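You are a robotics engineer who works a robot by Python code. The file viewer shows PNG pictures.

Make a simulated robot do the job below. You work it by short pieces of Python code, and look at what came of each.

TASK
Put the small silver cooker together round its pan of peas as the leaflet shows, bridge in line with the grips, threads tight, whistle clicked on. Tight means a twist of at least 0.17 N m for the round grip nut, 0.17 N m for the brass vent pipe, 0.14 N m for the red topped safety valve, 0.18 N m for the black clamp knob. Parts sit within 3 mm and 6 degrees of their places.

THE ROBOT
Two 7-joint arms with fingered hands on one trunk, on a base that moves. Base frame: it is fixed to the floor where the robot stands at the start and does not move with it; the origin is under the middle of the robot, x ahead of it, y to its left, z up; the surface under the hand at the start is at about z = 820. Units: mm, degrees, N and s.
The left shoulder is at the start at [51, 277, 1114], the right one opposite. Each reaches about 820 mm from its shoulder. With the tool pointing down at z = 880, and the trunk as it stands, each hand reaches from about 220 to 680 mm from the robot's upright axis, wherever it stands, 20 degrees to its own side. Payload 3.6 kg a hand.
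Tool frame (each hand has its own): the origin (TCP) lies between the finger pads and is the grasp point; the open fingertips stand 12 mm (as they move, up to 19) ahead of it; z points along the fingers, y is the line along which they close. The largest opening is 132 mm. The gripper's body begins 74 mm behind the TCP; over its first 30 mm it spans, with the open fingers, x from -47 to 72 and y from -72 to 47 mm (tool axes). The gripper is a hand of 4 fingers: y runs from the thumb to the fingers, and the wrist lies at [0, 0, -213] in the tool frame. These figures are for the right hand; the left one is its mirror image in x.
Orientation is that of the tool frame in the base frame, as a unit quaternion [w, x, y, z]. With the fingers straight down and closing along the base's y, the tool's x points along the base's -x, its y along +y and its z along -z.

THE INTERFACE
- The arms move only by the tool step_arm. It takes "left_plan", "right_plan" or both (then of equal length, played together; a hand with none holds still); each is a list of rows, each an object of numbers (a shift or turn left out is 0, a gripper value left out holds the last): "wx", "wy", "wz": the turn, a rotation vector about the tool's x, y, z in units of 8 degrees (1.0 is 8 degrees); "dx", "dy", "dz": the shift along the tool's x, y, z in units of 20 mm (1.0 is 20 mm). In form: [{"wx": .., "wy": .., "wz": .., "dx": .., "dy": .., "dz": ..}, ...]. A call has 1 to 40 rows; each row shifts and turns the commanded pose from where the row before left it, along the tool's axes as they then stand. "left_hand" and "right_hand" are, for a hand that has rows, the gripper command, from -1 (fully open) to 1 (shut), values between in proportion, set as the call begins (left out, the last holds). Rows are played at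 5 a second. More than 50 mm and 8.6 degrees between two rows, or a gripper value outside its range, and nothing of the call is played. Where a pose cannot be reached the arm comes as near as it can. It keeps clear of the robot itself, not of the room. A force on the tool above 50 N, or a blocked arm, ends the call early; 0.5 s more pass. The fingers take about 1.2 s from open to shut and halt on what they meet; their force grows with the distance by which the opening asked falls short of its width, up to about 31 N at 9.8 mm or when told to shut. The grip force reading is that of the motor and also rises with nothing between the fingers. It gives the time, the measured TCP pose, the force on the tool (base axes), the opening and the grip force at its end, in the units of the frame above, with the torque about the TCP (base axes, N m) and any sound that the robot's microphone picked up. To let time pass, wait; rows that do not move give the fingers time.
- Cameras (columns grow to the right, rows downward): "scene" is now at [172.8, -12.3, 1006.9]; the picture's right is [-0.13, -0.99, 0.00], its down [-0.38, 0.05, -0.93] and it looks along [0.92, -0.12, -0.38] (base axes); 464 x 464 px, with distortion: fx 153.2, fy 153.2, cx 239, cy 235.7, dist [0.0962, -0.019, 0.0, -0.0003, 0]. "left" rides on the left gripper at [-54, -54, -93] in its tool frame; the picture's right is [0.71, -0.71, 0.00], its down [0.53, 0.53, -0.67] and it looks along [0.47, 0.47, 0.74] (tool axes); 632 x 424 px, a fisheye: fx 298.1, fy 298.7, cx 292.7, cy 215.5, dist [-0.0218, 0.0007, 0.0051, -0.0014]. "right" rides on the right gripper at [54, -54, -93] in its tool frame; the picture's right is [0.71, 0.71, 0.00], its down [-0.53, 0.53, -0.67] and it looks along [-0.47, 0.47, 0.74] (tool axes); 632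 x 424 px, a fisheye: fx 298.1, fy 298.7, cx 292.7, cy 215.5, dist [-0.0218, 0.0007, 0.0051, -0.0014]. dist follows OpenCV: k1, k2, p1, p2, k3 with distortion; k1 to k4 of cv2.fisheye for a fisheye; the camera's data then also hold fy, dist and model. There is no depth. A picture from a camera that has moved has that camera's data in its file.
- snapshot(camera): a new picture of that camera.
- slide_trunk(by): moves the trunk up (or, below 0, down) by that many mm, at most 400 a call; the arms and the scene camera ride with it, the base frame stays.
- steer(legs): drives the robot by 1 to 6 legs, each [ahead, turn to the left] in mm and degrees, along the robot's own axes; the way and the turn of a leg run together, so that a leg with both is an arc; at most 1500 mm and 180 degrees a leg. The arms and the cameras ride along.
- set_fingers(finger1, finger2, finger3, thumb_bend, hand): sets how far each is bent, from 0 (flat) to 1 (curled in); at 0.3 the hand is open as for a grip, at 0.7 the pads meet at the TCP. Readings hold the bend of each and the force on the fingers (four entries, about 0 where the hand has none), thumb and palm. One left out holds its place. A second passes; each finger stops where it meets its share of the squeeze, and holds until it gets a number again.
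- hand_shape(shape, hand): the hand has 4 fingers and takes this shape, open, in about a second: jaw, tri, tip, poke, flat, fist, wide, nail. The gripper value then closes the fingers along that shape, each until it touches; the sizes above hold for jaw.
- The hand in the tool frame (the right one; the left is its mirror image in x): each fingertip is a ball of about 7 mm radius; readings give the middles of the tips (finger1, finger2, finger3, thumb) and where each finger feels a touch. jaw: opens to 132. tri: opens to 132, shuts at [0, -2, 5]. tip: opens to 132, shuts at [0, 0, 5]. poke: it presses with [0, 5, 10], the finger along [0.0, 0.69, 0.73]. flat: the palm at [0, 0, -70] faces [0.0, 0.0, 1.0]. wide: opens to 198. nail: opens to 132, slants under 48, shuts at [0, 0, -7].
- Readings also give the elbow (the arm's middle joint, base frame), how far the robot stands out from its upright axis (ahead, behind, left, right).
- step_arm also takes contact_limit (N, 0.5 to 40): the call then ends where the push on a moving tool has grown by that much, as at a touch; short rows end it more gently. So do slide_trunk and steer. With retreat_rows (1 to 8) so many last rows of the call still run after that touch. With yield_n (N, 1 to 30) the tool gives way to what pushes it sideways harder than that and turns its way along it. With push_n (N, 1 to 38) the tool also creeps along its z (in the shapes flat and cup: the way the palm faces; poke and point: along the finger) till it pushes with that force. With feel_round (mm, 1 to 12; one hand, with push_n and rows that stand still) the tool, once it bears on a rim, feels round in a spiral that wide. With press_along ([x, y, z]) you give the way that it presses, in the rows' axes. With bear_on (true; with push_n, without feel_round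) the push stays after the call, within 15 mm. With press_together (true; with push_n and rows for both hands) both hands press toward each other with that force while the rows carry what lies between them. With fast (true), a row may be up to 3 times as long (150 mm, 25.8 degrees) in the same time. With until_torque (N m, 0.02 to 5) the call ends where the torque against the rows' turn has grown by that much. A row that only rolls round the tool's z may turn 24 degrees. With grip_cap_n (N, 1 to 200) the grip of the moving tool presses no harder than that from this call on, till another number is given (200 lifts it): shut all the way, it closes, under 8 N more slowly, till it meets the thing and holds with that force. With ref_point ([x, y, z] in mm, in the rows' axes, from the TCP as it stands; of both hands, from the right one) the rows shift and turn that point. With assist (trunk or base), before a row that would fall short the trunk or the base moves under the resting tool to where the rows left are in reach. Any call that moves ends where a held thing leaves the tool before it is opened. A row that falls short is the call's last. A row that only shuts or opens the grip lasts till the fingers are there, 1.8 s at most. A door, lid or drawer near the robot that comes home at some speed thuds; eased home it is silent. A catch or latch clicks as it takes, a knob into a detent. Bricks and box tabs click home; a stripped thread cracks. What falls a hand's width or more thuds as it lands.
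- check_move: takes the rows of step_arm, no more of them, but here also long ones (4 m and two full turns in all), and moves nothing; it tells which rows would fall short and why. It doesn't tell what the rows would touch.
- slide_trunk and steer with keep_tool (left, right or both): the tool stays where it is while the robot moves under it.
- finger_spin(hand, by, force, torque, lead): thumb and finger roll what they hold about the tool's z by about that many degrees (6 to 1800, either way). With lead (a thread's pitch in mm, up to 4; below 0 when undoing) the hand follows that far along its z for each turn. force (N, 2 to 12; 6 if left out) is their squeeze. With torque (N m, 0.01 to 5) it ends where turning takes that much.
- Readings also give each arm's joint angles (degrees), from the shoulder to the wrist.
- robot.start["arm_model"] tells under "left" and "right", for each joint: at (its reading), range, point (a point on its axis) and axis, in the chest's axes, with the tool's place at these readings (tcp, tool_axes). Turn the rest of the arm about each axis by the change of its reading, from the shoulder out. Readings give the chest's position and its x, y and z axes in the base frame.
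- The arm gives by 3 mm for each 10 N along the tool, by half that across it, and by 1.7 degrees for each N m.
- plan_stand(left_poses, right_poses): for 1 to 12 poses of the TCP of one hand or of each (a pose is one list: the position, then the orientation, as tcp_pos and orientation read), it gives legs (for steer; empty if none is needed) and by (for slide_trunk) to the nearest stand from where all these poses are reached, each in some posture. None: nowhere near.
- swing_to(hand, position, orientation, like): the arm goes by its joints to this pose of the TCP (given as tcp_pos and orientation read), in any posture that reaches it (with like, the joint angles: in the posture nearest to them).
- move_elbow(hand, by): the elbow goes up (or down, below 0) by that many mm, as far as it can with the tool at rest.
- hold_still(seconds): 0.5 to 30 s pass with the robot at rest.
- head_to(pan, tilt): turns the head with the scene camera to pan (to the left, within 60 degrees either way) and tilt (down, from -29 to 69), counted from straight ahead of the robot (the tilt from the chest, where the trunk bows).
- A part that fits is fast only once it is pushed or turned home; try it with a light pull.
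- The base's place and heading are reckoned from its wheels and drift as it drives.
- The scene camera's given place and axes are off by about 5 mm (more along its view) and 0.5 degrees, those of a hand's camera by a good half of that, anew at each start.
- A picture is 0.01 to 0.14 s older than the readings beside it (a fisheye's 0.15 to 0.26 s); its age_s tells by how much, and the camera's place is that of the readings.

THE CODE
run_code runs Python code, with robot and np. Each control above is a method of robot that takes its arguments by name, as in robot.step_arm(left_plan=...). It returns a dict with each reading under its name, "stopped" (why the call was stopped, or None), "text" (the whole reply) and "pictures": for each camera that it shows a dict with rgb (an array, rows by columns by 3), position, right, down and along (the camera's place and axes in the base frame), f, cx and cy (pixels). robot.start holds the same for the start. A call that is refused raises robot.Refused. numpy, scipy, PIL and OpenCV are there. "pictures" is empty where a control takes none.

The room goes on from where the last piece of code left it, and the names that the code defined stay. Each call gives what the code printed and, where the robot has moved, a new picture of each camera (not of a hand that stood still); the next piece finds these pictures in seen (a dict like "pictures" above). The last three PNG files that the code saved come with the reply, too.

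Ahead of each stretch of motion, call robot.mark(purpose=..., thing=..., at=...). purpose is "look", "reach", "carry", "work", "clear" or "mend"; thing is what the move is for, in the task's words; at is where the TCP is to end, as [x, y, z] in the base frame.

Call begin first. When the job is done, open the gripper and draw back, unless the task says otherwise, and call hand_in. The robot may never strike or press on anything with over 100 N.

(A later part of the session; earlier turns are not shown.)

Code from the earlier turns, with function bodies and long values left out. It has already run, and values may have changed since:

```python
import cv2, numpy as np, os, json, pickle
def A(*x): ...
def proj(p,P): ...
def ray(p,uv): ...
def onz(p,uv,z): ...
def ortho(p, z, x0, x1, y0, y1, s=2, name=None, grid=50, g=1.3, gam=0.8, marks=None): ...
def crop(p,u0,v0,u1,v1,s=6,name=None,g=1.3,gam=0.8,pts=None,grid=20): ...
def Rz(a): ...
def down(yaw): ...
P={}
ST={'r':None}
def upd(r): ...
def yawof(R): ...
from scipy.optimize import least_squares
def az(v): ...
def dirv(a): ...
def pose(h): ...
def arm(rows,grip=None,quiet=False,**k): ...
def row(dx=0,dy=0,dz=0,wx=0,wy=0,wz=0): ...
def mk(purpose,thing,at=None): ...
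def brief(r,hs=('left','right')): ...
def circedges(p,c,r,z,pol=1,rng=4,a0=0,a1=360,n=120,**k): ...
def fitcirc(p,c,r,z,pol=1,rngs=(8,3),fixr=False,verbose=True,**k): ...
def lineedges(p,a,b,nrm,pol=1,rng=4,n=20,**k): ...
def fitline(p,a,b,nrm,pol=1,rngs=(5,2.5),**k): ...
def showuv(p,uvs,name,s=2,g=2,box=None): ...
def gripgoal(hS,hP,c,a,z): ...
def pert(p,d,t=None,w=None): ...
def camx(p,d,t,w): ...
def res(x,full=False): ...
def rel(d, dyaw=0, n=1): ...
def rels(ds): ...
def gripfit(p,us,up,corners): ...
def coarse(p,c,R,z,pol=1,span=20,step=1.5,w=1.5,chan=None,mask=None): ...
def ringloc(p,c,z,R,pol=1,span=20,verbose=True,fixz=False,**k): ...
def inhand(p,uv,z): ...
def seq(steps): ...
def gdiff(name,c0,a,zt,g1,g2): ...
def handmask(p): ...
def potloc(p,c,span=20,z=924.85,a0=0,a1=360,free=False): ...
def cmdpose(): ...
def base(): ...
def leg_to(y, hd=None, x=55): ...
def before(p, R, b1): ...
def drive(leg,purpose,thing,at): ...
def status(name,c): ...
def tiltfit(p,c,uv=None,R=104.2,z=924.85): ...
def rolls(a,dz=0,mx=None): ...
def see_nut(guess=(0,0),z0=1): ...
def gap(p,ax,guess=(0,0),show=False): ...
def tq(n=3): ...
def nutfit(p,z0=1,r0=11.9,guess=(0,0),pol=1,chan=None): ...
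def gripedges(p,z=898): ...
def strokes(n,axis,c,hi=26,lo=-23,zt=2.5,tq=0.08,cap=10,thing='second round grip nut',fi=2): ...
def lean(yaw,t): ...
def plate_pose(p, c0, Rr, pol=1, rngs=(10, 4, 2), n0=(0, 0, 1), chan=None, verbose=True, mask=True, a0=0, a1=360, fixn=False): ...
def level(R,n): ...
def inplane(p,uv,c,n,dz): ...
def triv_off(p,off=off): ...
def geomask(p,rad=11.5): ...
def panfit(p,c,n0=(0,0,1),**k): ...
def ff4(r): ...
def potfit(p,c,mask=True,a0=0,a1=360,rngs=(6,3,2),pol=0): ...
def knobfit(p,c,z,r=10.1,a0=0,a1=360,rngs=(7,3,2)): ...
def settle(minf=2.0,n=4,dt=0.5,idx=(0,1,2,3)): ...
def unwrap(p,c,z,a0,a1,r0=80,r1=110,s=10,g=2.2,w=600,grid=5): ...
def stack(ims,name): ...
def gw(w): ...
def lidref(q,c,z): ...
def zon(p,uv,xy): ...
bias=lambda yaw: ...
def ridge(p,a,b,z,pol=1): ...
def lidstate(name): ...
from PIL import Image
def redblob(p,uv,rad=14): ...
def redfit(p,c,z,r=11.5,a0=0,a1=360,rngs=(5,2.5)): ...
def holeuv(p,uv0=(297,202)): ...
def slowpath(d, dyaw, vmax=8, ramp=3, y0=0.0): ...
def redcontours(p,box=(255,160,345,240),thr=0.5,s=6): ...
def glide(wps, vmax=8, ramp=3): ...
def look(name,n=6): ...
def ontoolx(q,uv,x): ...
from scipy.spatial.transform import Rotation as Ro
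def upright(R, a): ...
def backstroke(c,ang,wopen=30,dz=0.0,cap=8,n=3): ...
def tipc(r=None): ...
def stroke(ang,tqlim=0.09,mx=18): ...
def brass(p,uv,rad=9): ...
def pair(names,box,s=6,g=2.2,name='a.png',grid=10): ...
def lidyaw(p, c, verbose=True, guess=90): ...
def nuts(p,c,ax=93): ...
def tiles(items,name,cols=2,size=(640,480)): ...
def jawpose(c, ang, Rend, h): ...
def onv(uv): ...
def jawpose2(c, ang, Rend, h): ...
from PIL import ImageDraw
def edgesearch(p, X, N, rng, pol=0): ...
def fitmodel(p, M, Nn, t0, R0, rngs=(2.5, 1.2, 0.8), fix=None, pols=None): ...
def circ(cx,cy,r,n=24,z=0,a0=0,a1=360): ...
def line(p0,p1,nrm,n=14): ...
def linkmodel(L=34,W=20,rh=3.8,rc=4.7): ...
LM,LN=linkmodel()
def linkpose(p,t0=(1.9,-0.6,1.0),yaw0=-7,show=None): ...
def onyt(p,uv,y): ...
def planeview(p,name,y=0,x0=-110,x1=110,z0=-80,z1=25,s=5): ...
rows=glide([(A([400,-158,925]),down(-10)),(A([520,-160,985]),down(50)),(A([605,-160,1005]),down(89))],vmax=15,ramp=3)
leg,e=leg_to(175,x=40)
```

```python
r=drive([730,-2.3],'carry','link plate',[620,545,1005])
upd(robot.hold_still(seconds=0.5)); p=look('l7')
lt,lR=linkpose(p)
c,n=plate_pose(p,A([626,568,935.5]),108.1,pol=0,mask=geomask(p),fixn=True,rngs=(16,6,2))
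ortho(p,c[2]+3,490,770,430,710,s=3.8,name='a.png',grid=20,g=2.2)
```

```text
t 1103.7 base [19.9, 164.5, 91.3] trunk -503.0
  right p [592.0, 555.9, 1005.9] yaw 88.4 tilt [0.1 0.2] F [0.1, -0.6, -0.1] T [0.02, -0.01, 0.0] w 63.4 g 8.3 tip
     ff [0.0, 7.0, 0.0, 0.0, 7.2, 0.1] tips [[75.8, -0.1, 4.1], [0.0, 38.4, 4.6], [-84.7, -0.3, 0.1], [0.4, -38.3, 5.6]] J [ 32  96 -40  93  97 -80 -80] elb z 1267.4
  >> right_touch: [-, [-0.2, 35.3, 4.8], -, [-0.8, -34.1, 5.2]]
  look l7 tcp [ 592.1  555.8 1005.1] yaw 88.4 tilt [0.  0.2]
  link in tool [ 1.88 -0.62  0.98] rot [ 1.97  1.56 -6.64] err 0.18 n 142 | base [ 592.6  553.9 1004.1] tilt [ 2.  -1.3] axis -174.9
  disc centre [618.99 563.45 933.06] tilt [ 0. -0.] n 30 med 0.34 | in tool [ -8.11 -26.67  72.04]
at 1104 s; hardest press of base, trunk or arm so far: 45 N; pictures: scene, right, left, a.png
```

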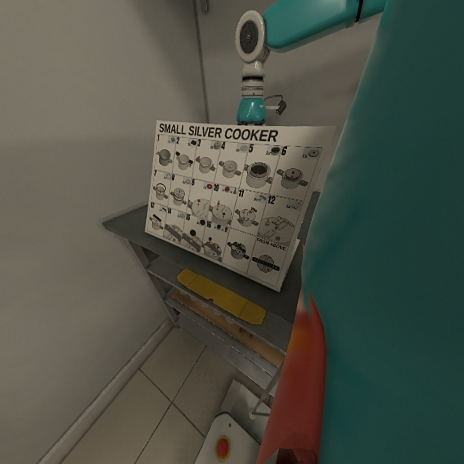

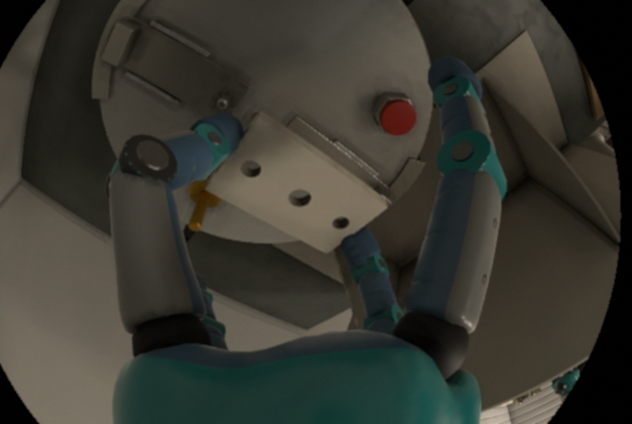

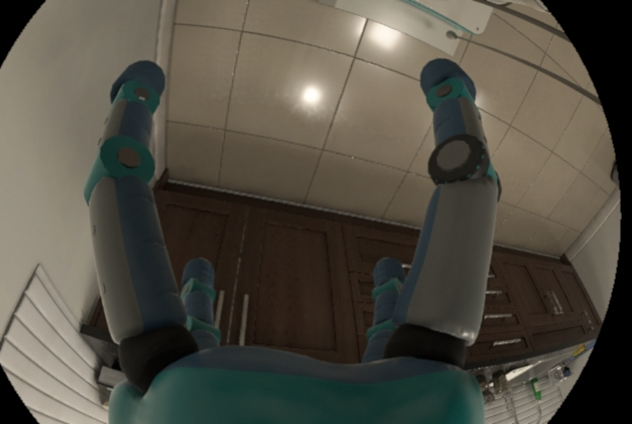

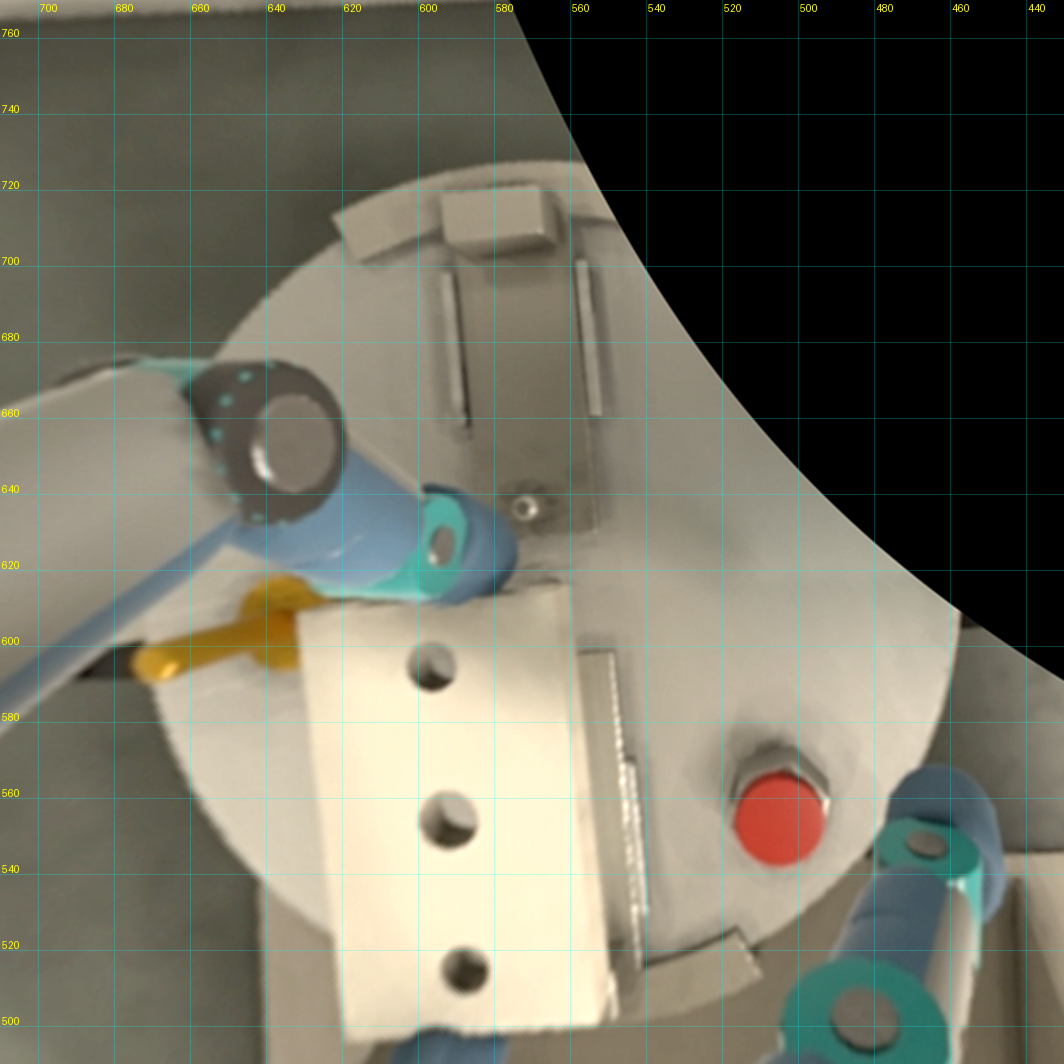

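```python
import cv2
def occmask(p,polys=()):
    im=p['rgb'].astype(float); m=(im[...,2]>im[...,0]*1.02)|(im[...,1]>im[...,0]*1.25)
    m=cv2.morphologyEx(m.astype('uint8'),cv2.MORPH_OPEN,np.ones((3,3),'uint8'))
    for pl in polys: cv2.fillPoly(m,[np.array(pl,'int32')],1)
    return cv2.dilate(m,np.ones((9,9),'uint8'))>0
LINKPOLY=[[(258,108),(392,203),(330,256),(200,186)],[(100,130),(170,130),(215,345),(115,350)],[(435,55),(510,130),(480,345),(390,345)],[(100,345),(490,345),(490,423),(100,423)]]
def lidfit(p,c0,ax=4.5,polys=(),rngs=(8,3,1.5),fixz=False,show=None,excl=27):
    m=occmask(p,polys); c=A(c0).copy()
    a=np.arange(0,360,2.0); a=a[(abs((a+90)%180-90)>excl)]; N=np.array([dirv(t+ax) for t in a])
    for rng in rngs:
        X=c+108.1*N; uv,ok,g=edgesearch(p,X,N,rng); u0=proj(p,X)
        for q in (uv,u0):
            ui=np.clip(q.round().astype(int),0,[631,423]); ok&=~m[ui[:,1],ui[:,0]]
        def f(x): return np.r_[[np.linalg.norm(onz(p,w,x[2])[:2]-x[:2])-108.1 for w in uv[ok]],(x[2]-c0[2])*(100 if fixz else 0)]
        s=least_squares(f,c,loss='cauchy',f_scale=0.25); c=s.x
    print('  lid',c.round(2),'n',ok.sum(),'med %.2f'%np.median(abs(s.fun)),'| in tool',(p['tR'].T@(c-p['tp'])).round(2))
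    if show: crop(p,0,0,632,424,s=2,name=show,g=2.0,pts=np.array([onz(p,w,c[2]) for w in uv[ok]]),grid=1000)
    return c
c=lidfit(p,A([614,565,935.5]),polys=LINKPOLY,show='a.png')
c2=lidfit(p,A([614,565,935.5]),polys=LINKPOLY,fixz=True)
ortho(p,c[2]+3,620,720,540,610,s=10,name='b.png',grid=5,g=2.2)
```

```text
lid [614.52 565.26 935.32] n 35 med 0.18 | in tool [ -9.81 -22.15  69.79]
  lid [614.7  565.22 935.5 ] n 35 med 0.15 | in tool [ -9.77 -22.34  69.6 ]
at 1104 s; hardest press of base, trunk or arm so far: 45 N; pictures: a.png, b.png
```

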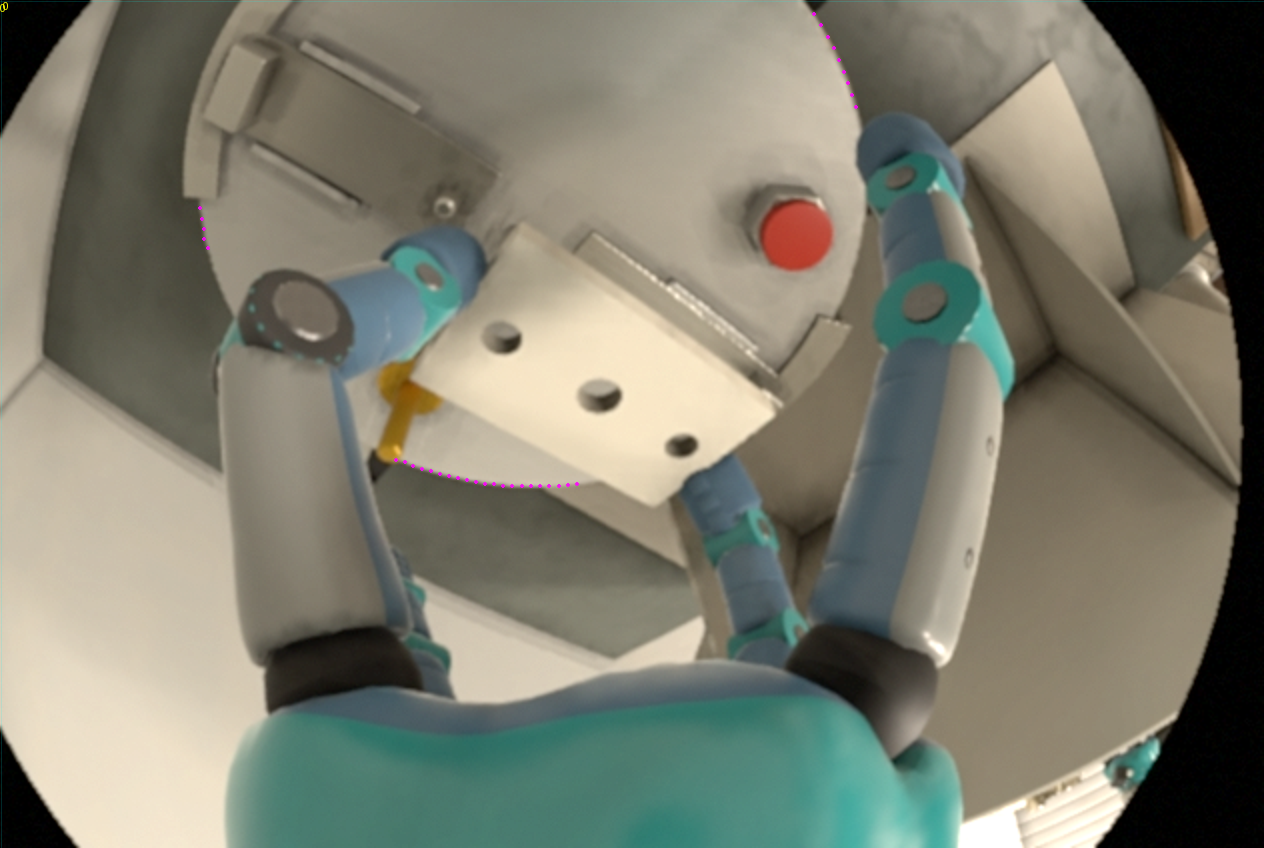

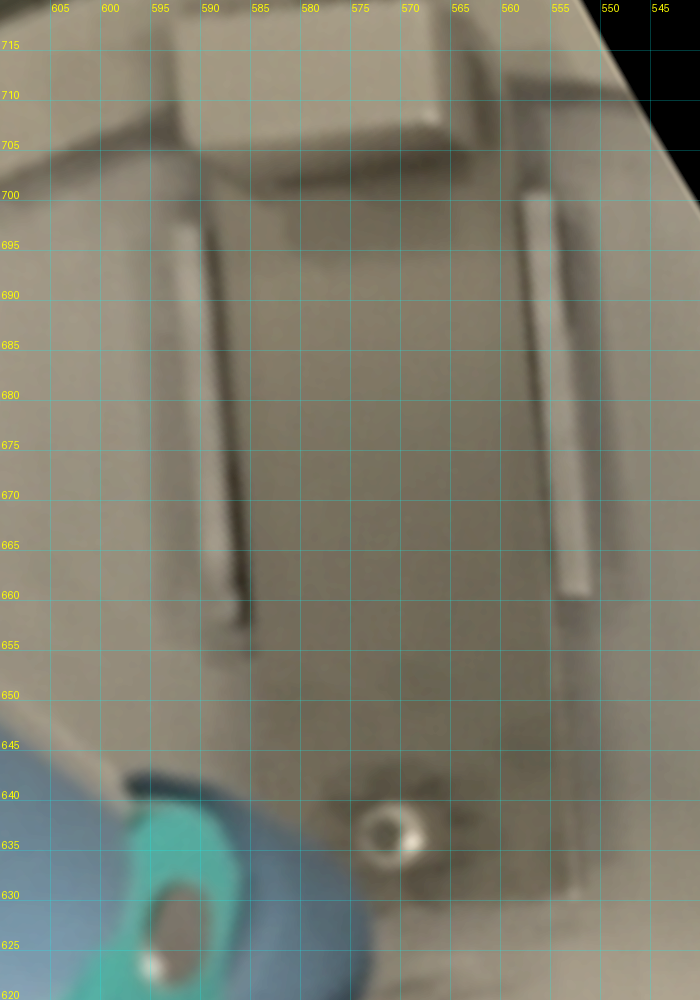

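```python
c=A([614.6,565.4,935.4])
def linktarget(c,h,ang=5.1):
    Rt=down(ang+90)@lR.T
    return c+A([0,0,h])-Rt@(lt+lR@A([0,0,6.0])),Rt
pj,Rj=linktarget(c,37.5+5); print(pj,yawof(Rj))
mk('carry','link plate',pj)
r=arm(glide([(pj+A([0,0,8]),Rj),(pj,Rj)],vmax=8,ramp=2)+[row()]*2)
p=look('l8'); lt,lR=linkpose(p)
c=lidfit(p,c,polys=LINKPOLY,rngs=(4,2,1.2),show='a.png')
pj,Rj=linktarget(c,37.5+5); print('err in tool',p['tR'].T@(pj-p['tp']))
```

```text
[614.07 567.27 984.95] 88.48198249621393
t 1106.2 base [20.6, 160.7, 91.2] trunk -503.0
  right p [612.7, 567.0, 986.5] yaw 88.4 tilt [-2.   1.2] F [0.2, -0.2, 0.4] T [-0.03, 0.0, 0.02] w 63.4 g 8.2 tip
     ff [0.0, 7.0, 0.1, 0.1, 7.3, 0.0] tips [[75.8, -0.1, 4.1], [0.0, 38.4, 4.6], [-84.7, -0.3, 0.1], [0.4, -38.3, 5.6]] J [ 31  93 -40  85  98 -78 -86] elb z 1248.9
  >> left_mean force: [-0.19, 0.21, 0.1]
  >> right_mean force: [-0.09, 0.06, -0.21]
  >> right_touch: [-, [-1.1, 35.2, 5.6], -, [0.0, -34.3, 5.6]]
  look l8 tcp [612.6 566.5 985.5] yaw 88.4 tilt [-2.   1.3]
  link in tool [ 1.78 -0.48  1.18] rot [ 1.85  1.38 -6.75] err 0.19 n 142 | base [612.9 564.8 984.3] tilt [-0.1 -0. ] axis -174.9
  lid [614.61 565.53 934.28] n 40 med 0.23 | in tool [ 2.05 -3.92 51.13]
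err in tool [-0.78 -1.7   1.48]
at 1106 s; hardest press of base, trunk or arm so far: 45 N; pictures: scene, right, a.png
```

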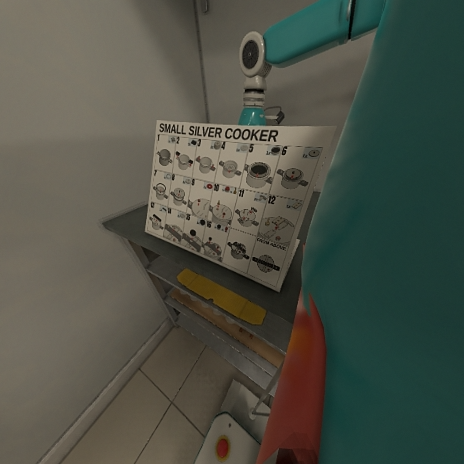

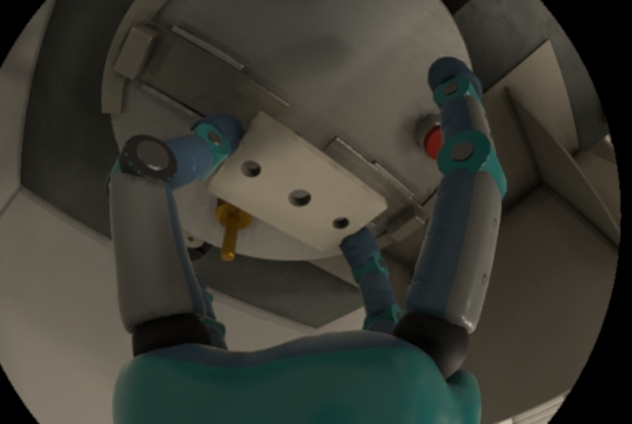

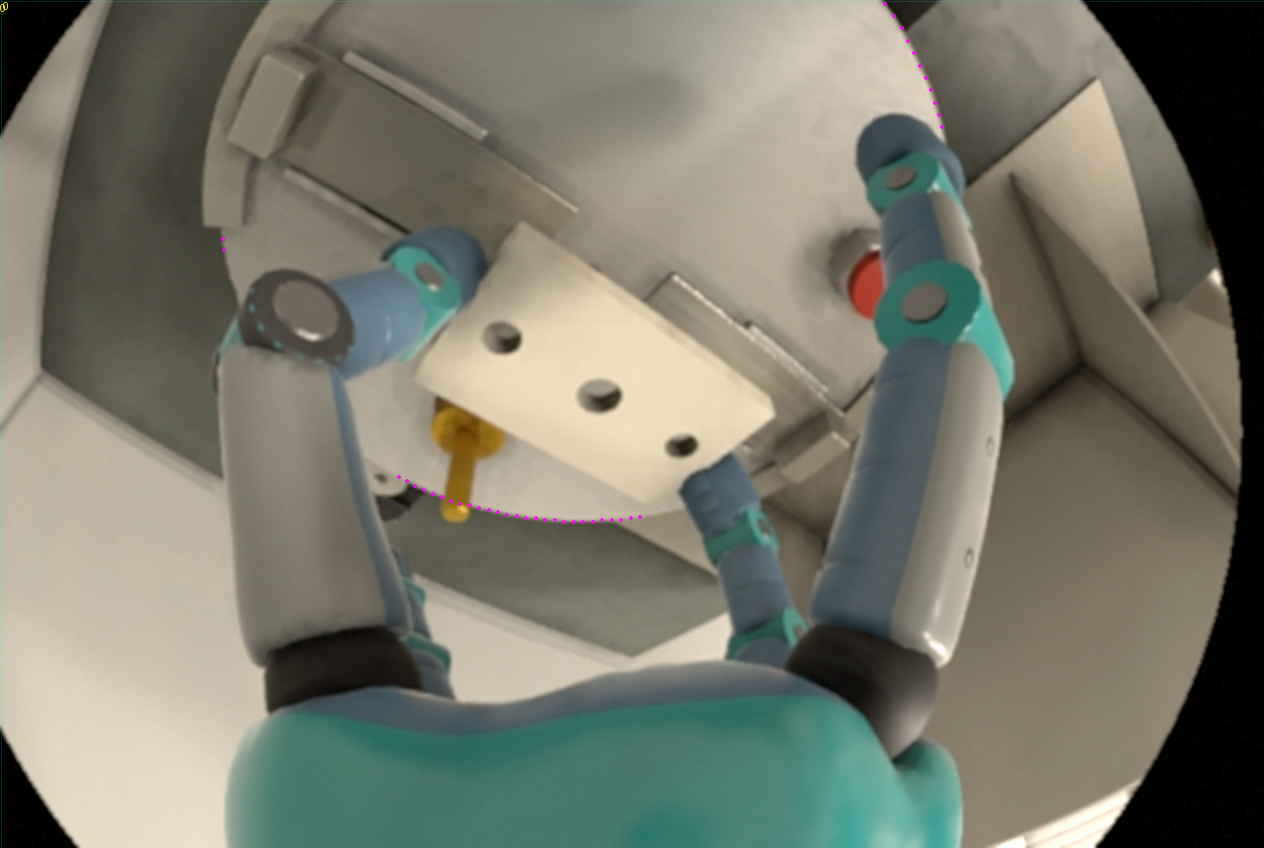

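```python
c0=c.copy()
def lidview(p,c,ax,h,name,ext=(-95,95,-45,75),s=7,g=2.2,marks=()):
    # rectified view in lid axes: horizontal = along the jaw line (az ax), vertical = toward the vent pipe
    u=dirv(ax); v=dirv(ax+90); a=np.arange(ext[0],ext[1],1/s); b=np.arange(ext[3],ext[2],-1/s); Aa,B=np.meshgrid(a,b)
    Q=c+Aa[...,None]*u+B[...,None]*v+A([0,0,h]); uv=proj(p,Q.reshape(-1,3)).reshape(*Aa.shape,2).astype('float32')
    im=cv2.remap(p['rgb'].astype('uint8'),uv[...,0],uv[...,1],cv2.INTER_CUBIC).astype(float); im=Image.fromarray((np.clip(im/255*g,0,1)**0.8*255).astype('uint8')); d=ImageDraw.Draw(im,'RGBA')
    X=lambda x:(x-ext[0])*s; Y=lambda y:(ext[3]-y)*s
    for x in range(int(np.ceil(ext[0]/10))*10,int(ext[1]),10): d.line([(X(x),0),(X(x),im.size[1])],fill=(0,255,255,70)); d.text((X(x)+2,2),str(x),fill='yellow')
    for y in range(int(np.ceil(ext[2]/10))*10,int(ext[3]),10): d.line([(0,Y(y)),(im.size[0],Y(y))],fill=(0,255,255,70)); d.text((2,Y(y)+2),str(y),fill='yellow')
    for (x,y,r_) in marks: d.ellipse([X(x-r_),Y(y+r_),X(x+r_),Y(y-r_)],outline=(255,0,255,200))
    im.save(name)
lidview(p,c,5.1,3.0,'a.png')
lidview(P['k12'],A([628.52,567.91,935.51]),4.6,3.0,'b.png')
```

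```text
at 1106 s; hardest press of base, trunk or arm so far: 45 N; pictures: a.png, b.png
```

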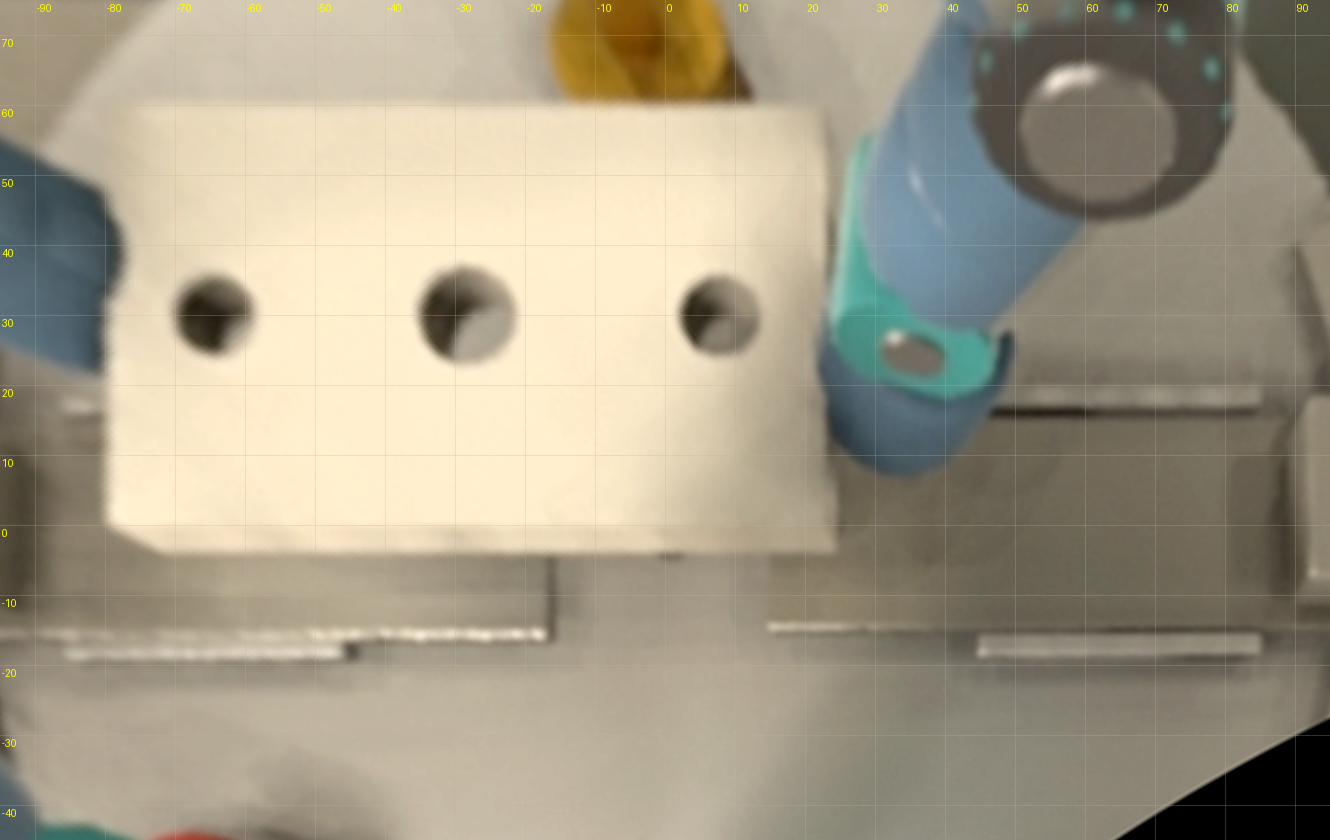

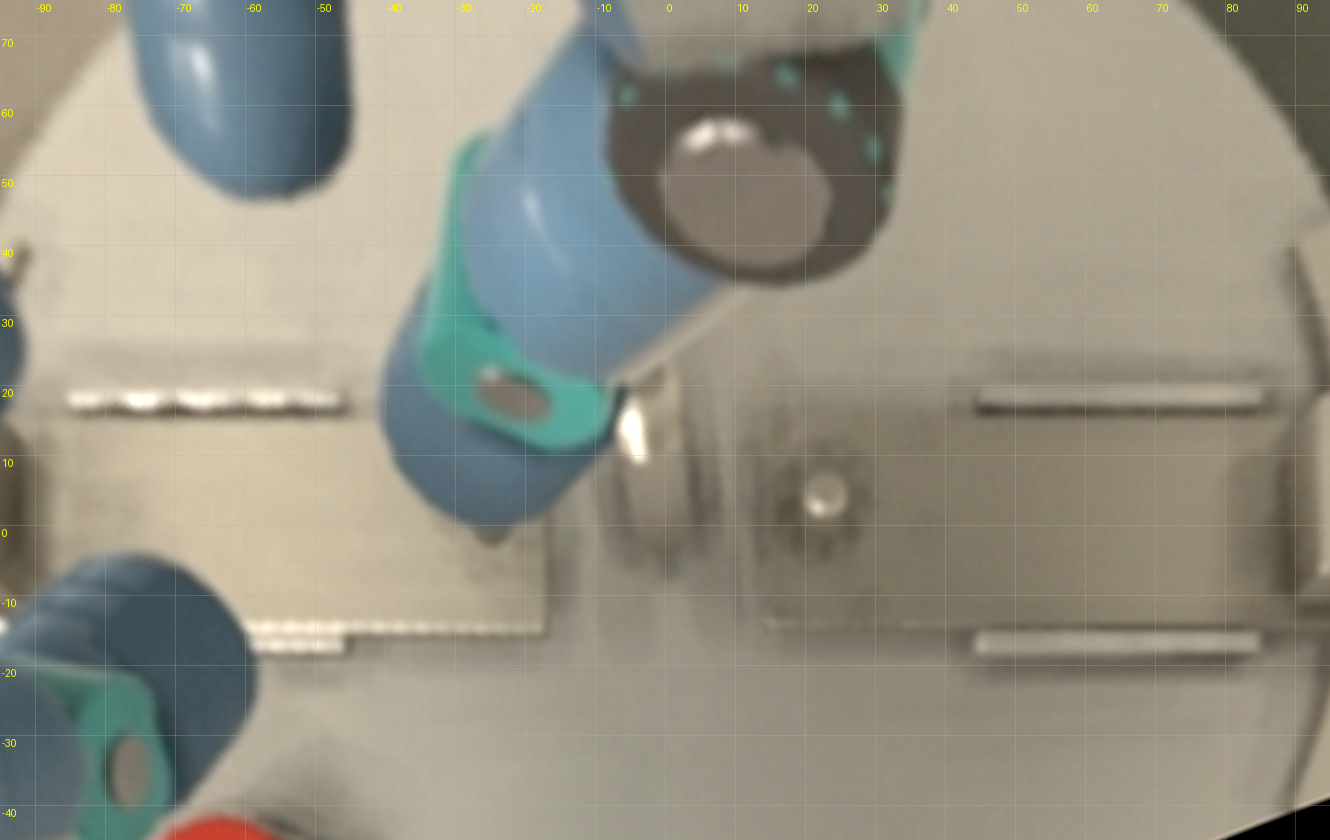

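```python
c=c0-0.4*dirv(5.1)
pj,Rj=linktarget(c,37.5+2.5); d=pj-p['tp']; print(d)
r=arm(seq([tuple(d*A([1,1,0.5])),(0,0,d[2]*0.5)])+[row()]*2,quiet=True)
p=look('l9'); lt,lR=linkpose(p)
c=lidfit(p,c,polys=LINKPOLY,rngs=(3,1.5,1.2))
lidview(p,c,5.1,3.5,'a.png')
pj,Rj=linktarget(c,37.5+2.5); print('err base',(pj-p['tp']).round(2))
```

```text
[ 1.27  0.73 -4.03]
  look l9 tcp [614.1 567.  980.2] yaw 88.4 tilt [-2.   1.3]
  link in tool [ 1.82 -0.52  1.09] rot [ 2.04  1.53 -6.63] err 0.19 n 141 | base [614.5 565.2 979.1] tilt [ 0.1 -0.2] axis -175.0
  lid [614.42 566.45 933.55] n 41 med 0.15 | in tool [ 1.57 -2.01 46.62]
err base [-0.08  1.24  0.47]
at 1107 s; hardest press of base, trunk or arm so far: 45 N; pictures: scene, right, a.png
```

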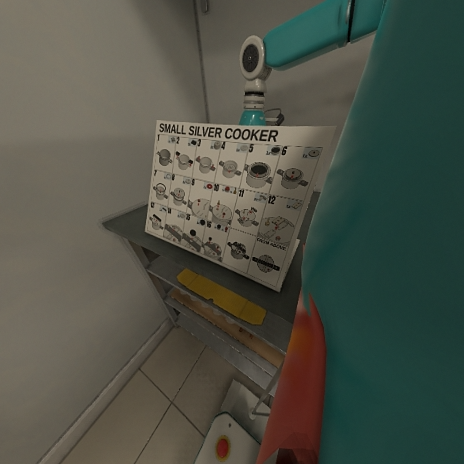

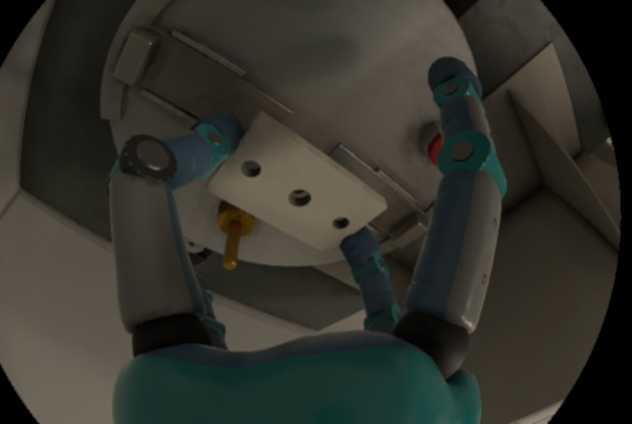

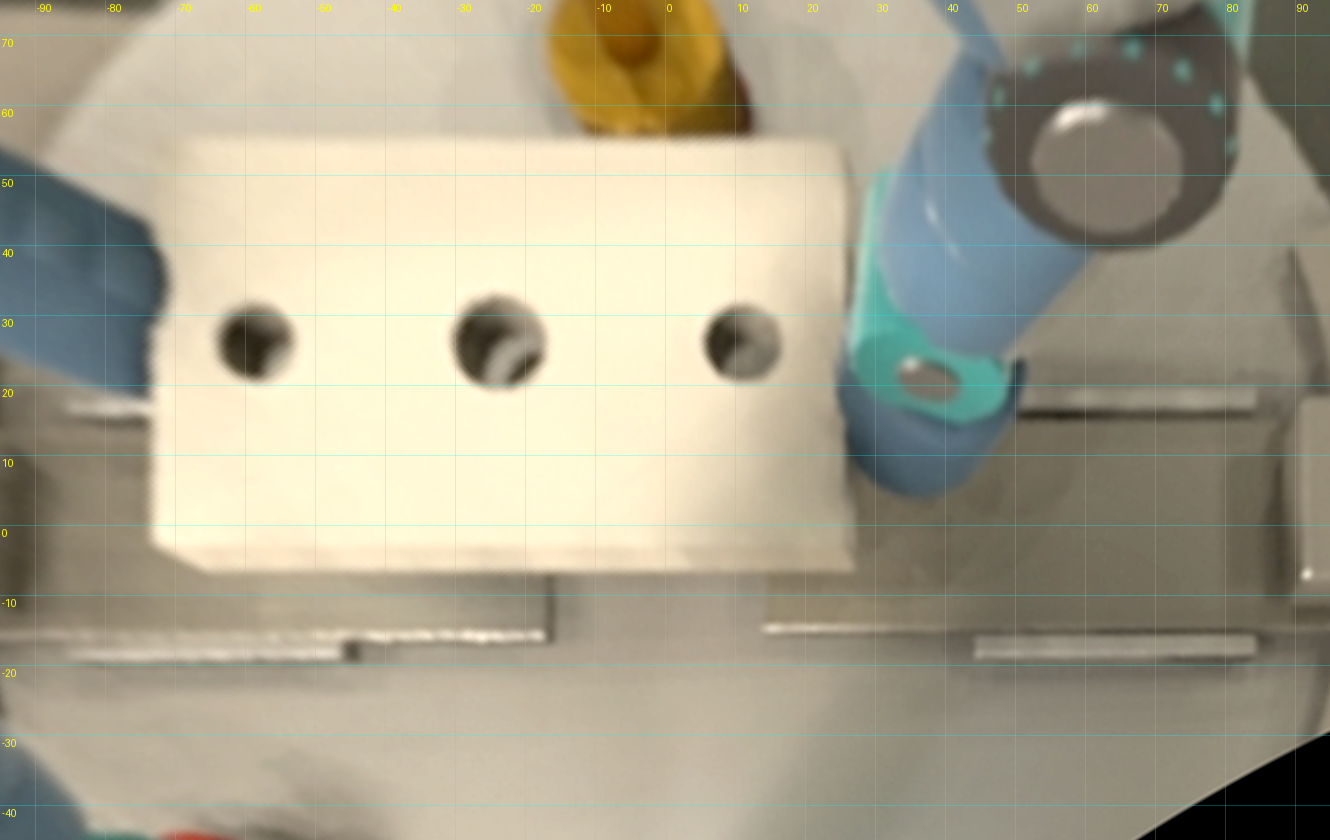

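```python
p=look('l9',n=12)
lidview(p,c,5.1,37.5,'a.png',ext=(-14,10,-10,14),s=36,g=2.0,marks=[(0,0,4)])
tb=p['tp']+p['tR']@(lt+lR@A([0,0,6.0])); print('hole bottom rel lid',(tb-c).round(2),(tb-c)@dirv(5.1),(tb-c)@dirv(95.1))
```

```text
look l9 tcp [614.1 567.  980.2] yaw 88.4 tilt [-2.   1.3]
hole bottom rel lid [ 0.09 -1.26 39.54] -0.021832030635220327 -1.2661110927229624
at 1107 s; hardest press of base, trunk or arm so far: 45 N; pictures: a.png
```

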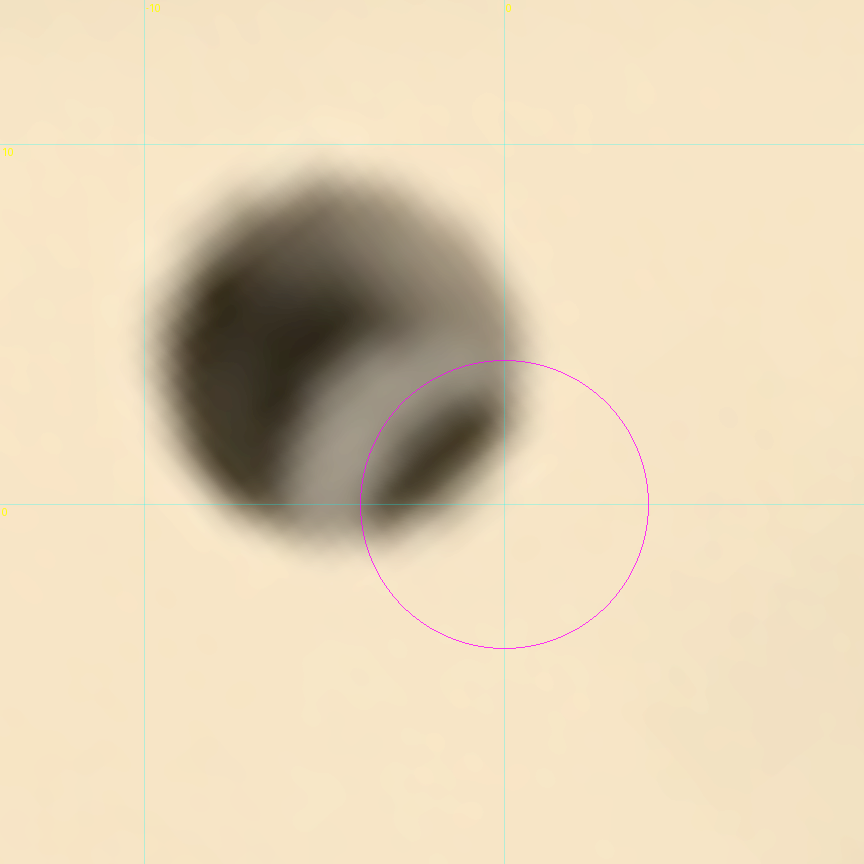

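```python
mk('carry','link plate',[614,567.8,951])
r=arm(seq([(-0.1,0.8,0),(0,0,0)]+[(0,0,-1)]*7),contact_limit=2)
p=look('l10'); lt,lR=linkpose(p)
c=lidfit(p,c,polys=LINKPOLY,rngs=(3,1.5,1.2))
tb=p['tp']+p['tR']@(lt+lR@A([0,0,6.0])); print('hole bottom rel lid',(tb-c).round(2))
crop(p,230,150,370,245,s=8,name='a.png',g=1.8,grid=1000)
```

```text
t 1109.3 base [20.6, 160.7, 91.2] trunk -503.0
  right p [614.4, 568.9, 972.8] yaw 88.2 tilt [-2.1  1.3] F [-0.8, -0.1, 0.2] T [0.03, 0.02, -0.03] w 63.3 g 8.1 tip
     ff [0.1, 7.1, 0.0, 0.1, 7.2, 0.0] tips [[75.8, -0.1, 4.1], [0.0, 38.4, 4.6], [-84.7, -0.3, 0.1], [0.4, -38.3, 5.6]] J [ 30  92 -40  84  97 -77 -86] elb z 1244.4
  >> right_touch: [-, [-0.6, 35.0, 5.1], -, [0.1, -34.1, 4.9]]
  look l10 tcp [614.2 568.2 972.7] yaw 88.3 tilt [-2.1  1.3]
  link in tool [ 1.95 -0.54  1.01] rot [ 2.02  1.35 -6.58] err 0.19 n 142 | base [614.7 566.2 971.6] tilt [-0.  0.] axis -175.1
  lid [613.64 565.35 933.52] n 43 med 0.12 | in tool [ 3.69 -0.96 39.05]
hole bottom rel lid [ 1.02  0.87 32.06]
at 1109 s; hardest press of base, trunk or arm so far: 45 N; pictures: scene, right, a.png
```

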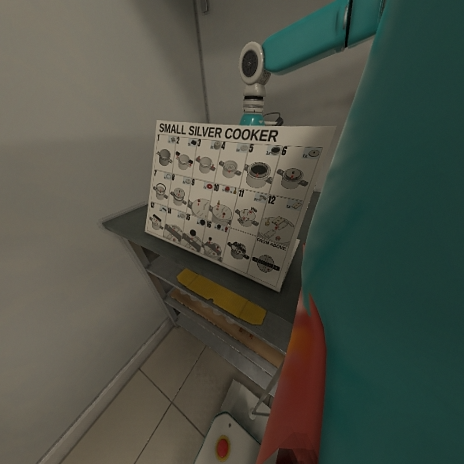

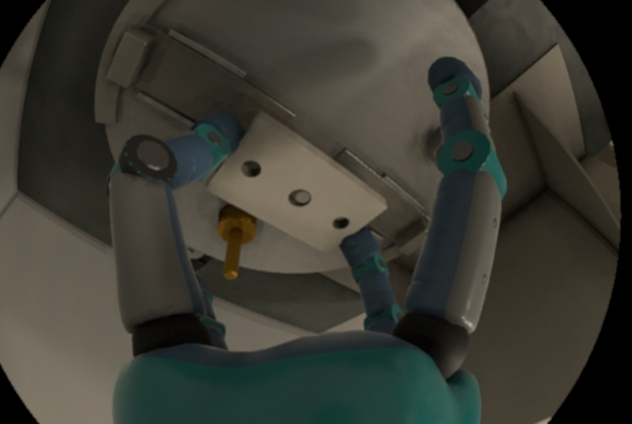

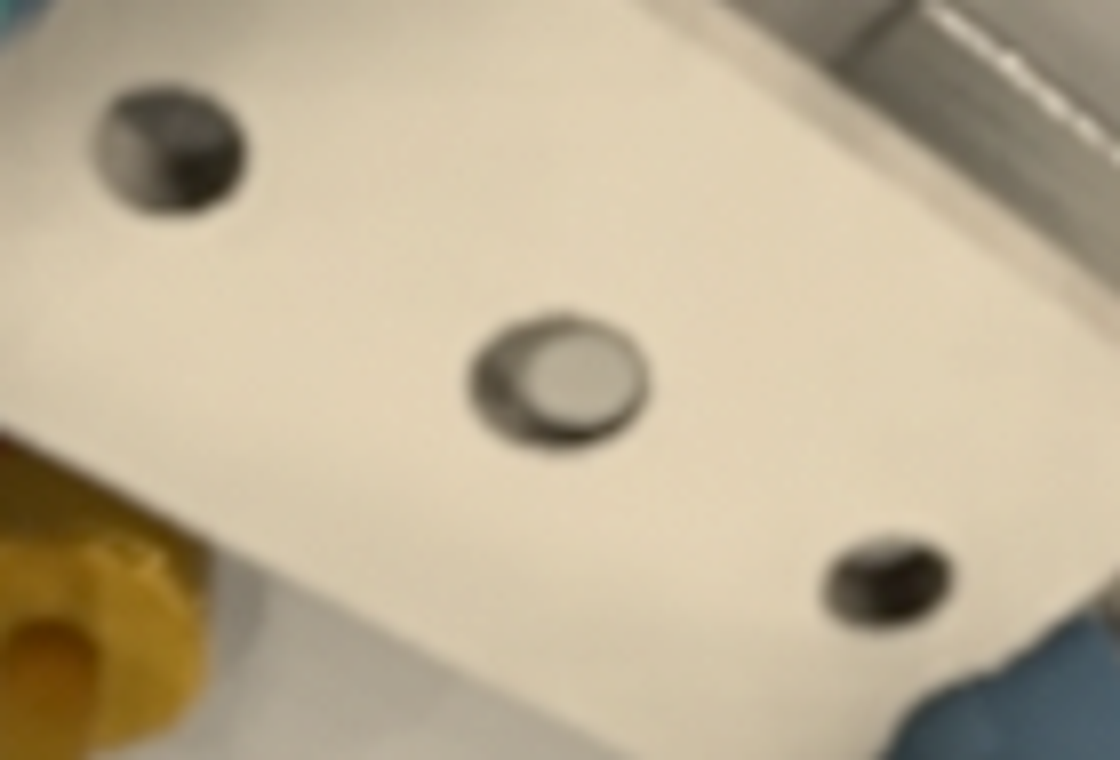

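```python
r=arm(seq([(-0.5,-0.4,-2),(-0.5,-0.4,-3),(-0.2,0,-3),(0,0,-3),(0,0,-3),(0,0,-3),(0,0,-2)])+[row()]*2,contact_limit=2.5)
p=look('l11'); lt,lR=linkpose(p)
c=lidfit(p,c,polys=LINKPOLY,rngs=(3,1.5,1.2))
tb=p['tp']+p['tR']@(lt+lR@A([0,0,6.0])); print('hole bottom rel lid',(tb-c).round(2))
lidview(p,c,5.1,3.5,'a.png')
lidview(p,c,5.1,10.5,'b.png',ext=(-45,35,-15,20),s=16)
```

```text
t 1111.3 base [20.6, 160.7, 91.2] trunk -503.0
  right p [612.4, 568.9, 954.0] yaw 88.2 tilt [-1.9  1.3] F [-0.1, -1.0, 0.0] T [-0.01, -0.02, 0.01] w 63.1 g 7.9 tip
     ff [0.0, 7.1, 0.0, 0.0, 7.2, 0.1] tips [[75.8, -0.1, 4.1], [0.0, 38.4, 4.6], [-84.7, -0.3, 0.1], [0.4, -38.3, 5.6]] J [ 29  90 -41  84  96 -75 -86] elb z 1234.6
  >> left_mean force: [-0.38, -0.02, 0.21]
  >> right_mean force: [0.25, -0.23, -0.08]
  >> right_touch: [-, [-0.3, 35.2, 4.9], -, [0.1, -33.9, 4.5]]
  look l11 tcp [612.7 568.1 953. ] yaw 88.3 tilt [-2.   1.3]
  link in tool [ 1.84 -0.59  1.15] rot [ 1.98  1.08 -6.52] err 0.18 n 142 | base [613.2 566.3 951.8] tilt [0.  0.2] axis -175.2
  lid [613.62 565.98 933.75] n 50 med 0.17 | in tool [ 2.48 -1.68 19.12]
hole bottom rel lid [-0.44  0.3  12.01]
at 1111 s; hardest press of base, trunk or arm so far: 45 N; pictures: scene, right, a.png, b.png
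```

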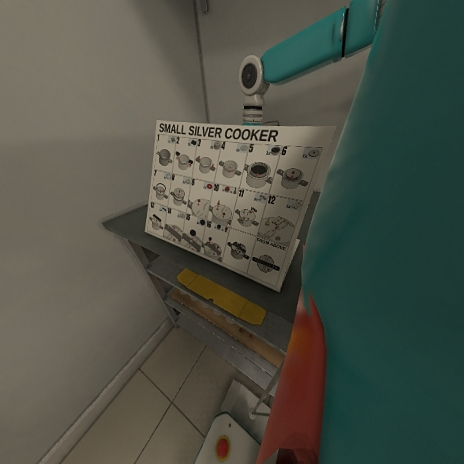

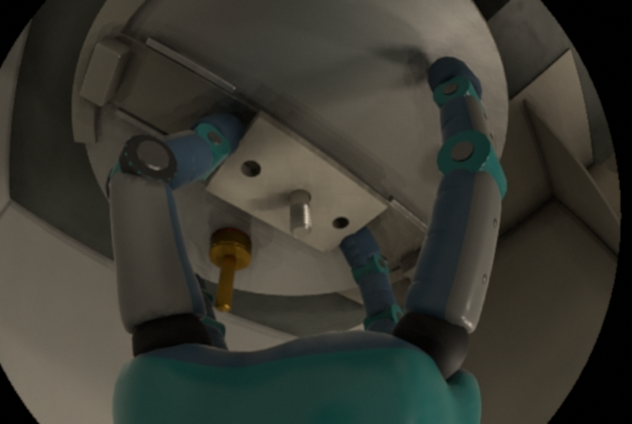

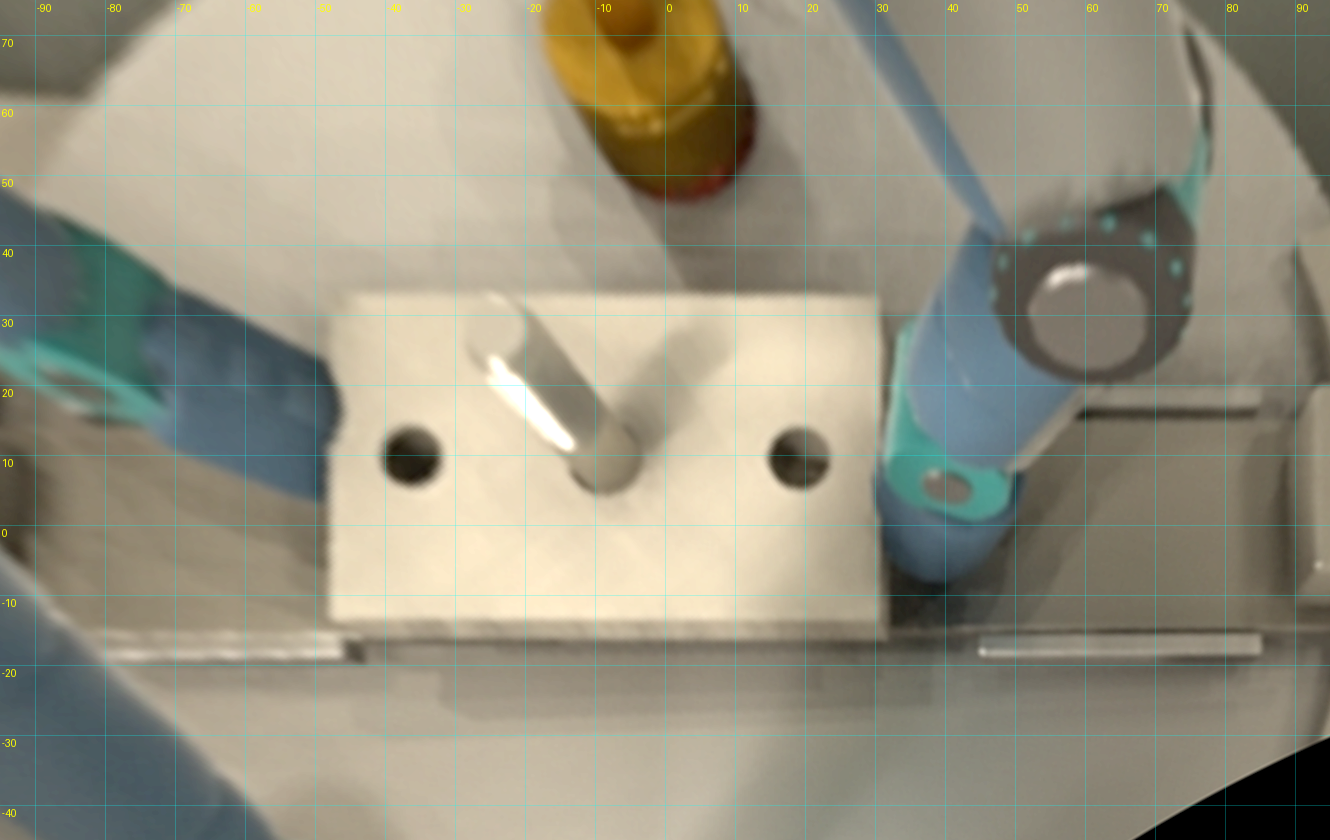

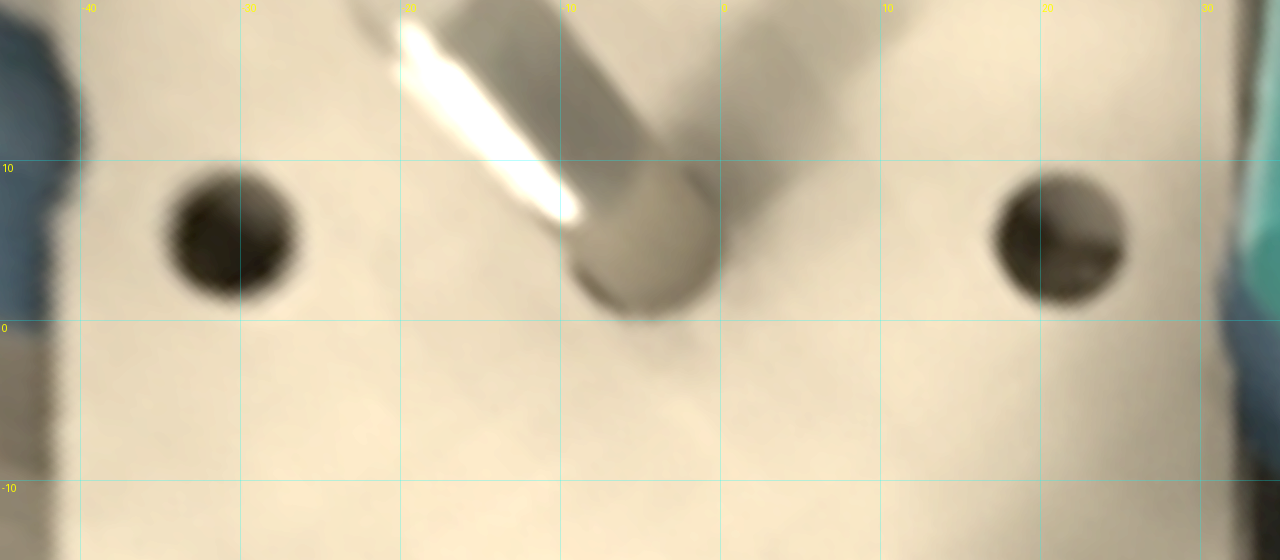

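```python
r=arm(seq([(-0.2,-0.2,-0.6)]+[(0,0,-0.7)]*7),contact_limit=2.0)
r=upd(robot.hold_still(seconds=0.5)); print(r['right_mean force'],r['right_touch'],ff4(r))
p=look('l12'); lt,lR=linkpose(p)
c=lidfit(p,c,polys=LINKPOLY,rngs=(3,1.5,1.2))
tb=p['tp']+p['tR']@(lt+lR@A([0,0,6.0])); print('hole bottom rel lid',(tb-c).round(2))
lidview(p,c,5.1,10.5,'b.png',ext=(-45,35,-15,20),s=16,g=2.5)
```

```text
t 1113.1 base [20.6, 160.7, 91.2] trunk -503.0
  right p [613.9, 569.1, 951.8] yaw 88.4 tilt [-1.8  1.2] F [-0.3, 0.2, 1.3] T [-0.02, -0.07, -0.01] w 63.1 g 7.9 tip
     ff [0.0, 7.5, 0.0, 0.0, 9.0, 0.0] tips [[75.8, -0.1, 4.1], [0.0, 38.4, 4.6], [-84.7, -0.3, 0.1], [0.4, -38.3, 5.6]] J [ 29  90 -41  84  95 -75 -86] elb z 1231.7
  >> right_touch: [-, [-0.3, 34.8, 5.4], -, [1.4, -35.7, 6.3]]
  >> stopped in row 6 (right hand): the force on the tool changed by as much as was asked; the commanded pose now lies on the row's line, as far along as the tool got
[-0.5, -0.67, 1.69] [None, [0.1, 35.4, 5.8], None, [1.3, -34.2, 6.9]] [0.  7.3 0.  9.1]
  look l12 tcp [613.9 568.  951.4] yaw 88.3 tilt [-1.9  1.3]
  link in tool [ 1.83 -0.43  1.13] rot [ 2.    1.19 -6.51] err 0.17 n 140 | base [614.2 566.2 950.2] tilt [0.2 0.1] axis -175.2
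  lid [614.23 566.75 934.38] n 49 med 0.20 | in tool [ 1.63 -0.96 16.99]
hole bottom rel lid [ 0.   -0.52  9.86]
at 1114 s; hardest press of base, trunk or arm so far: 45 N; pictures: scene, b.png
```

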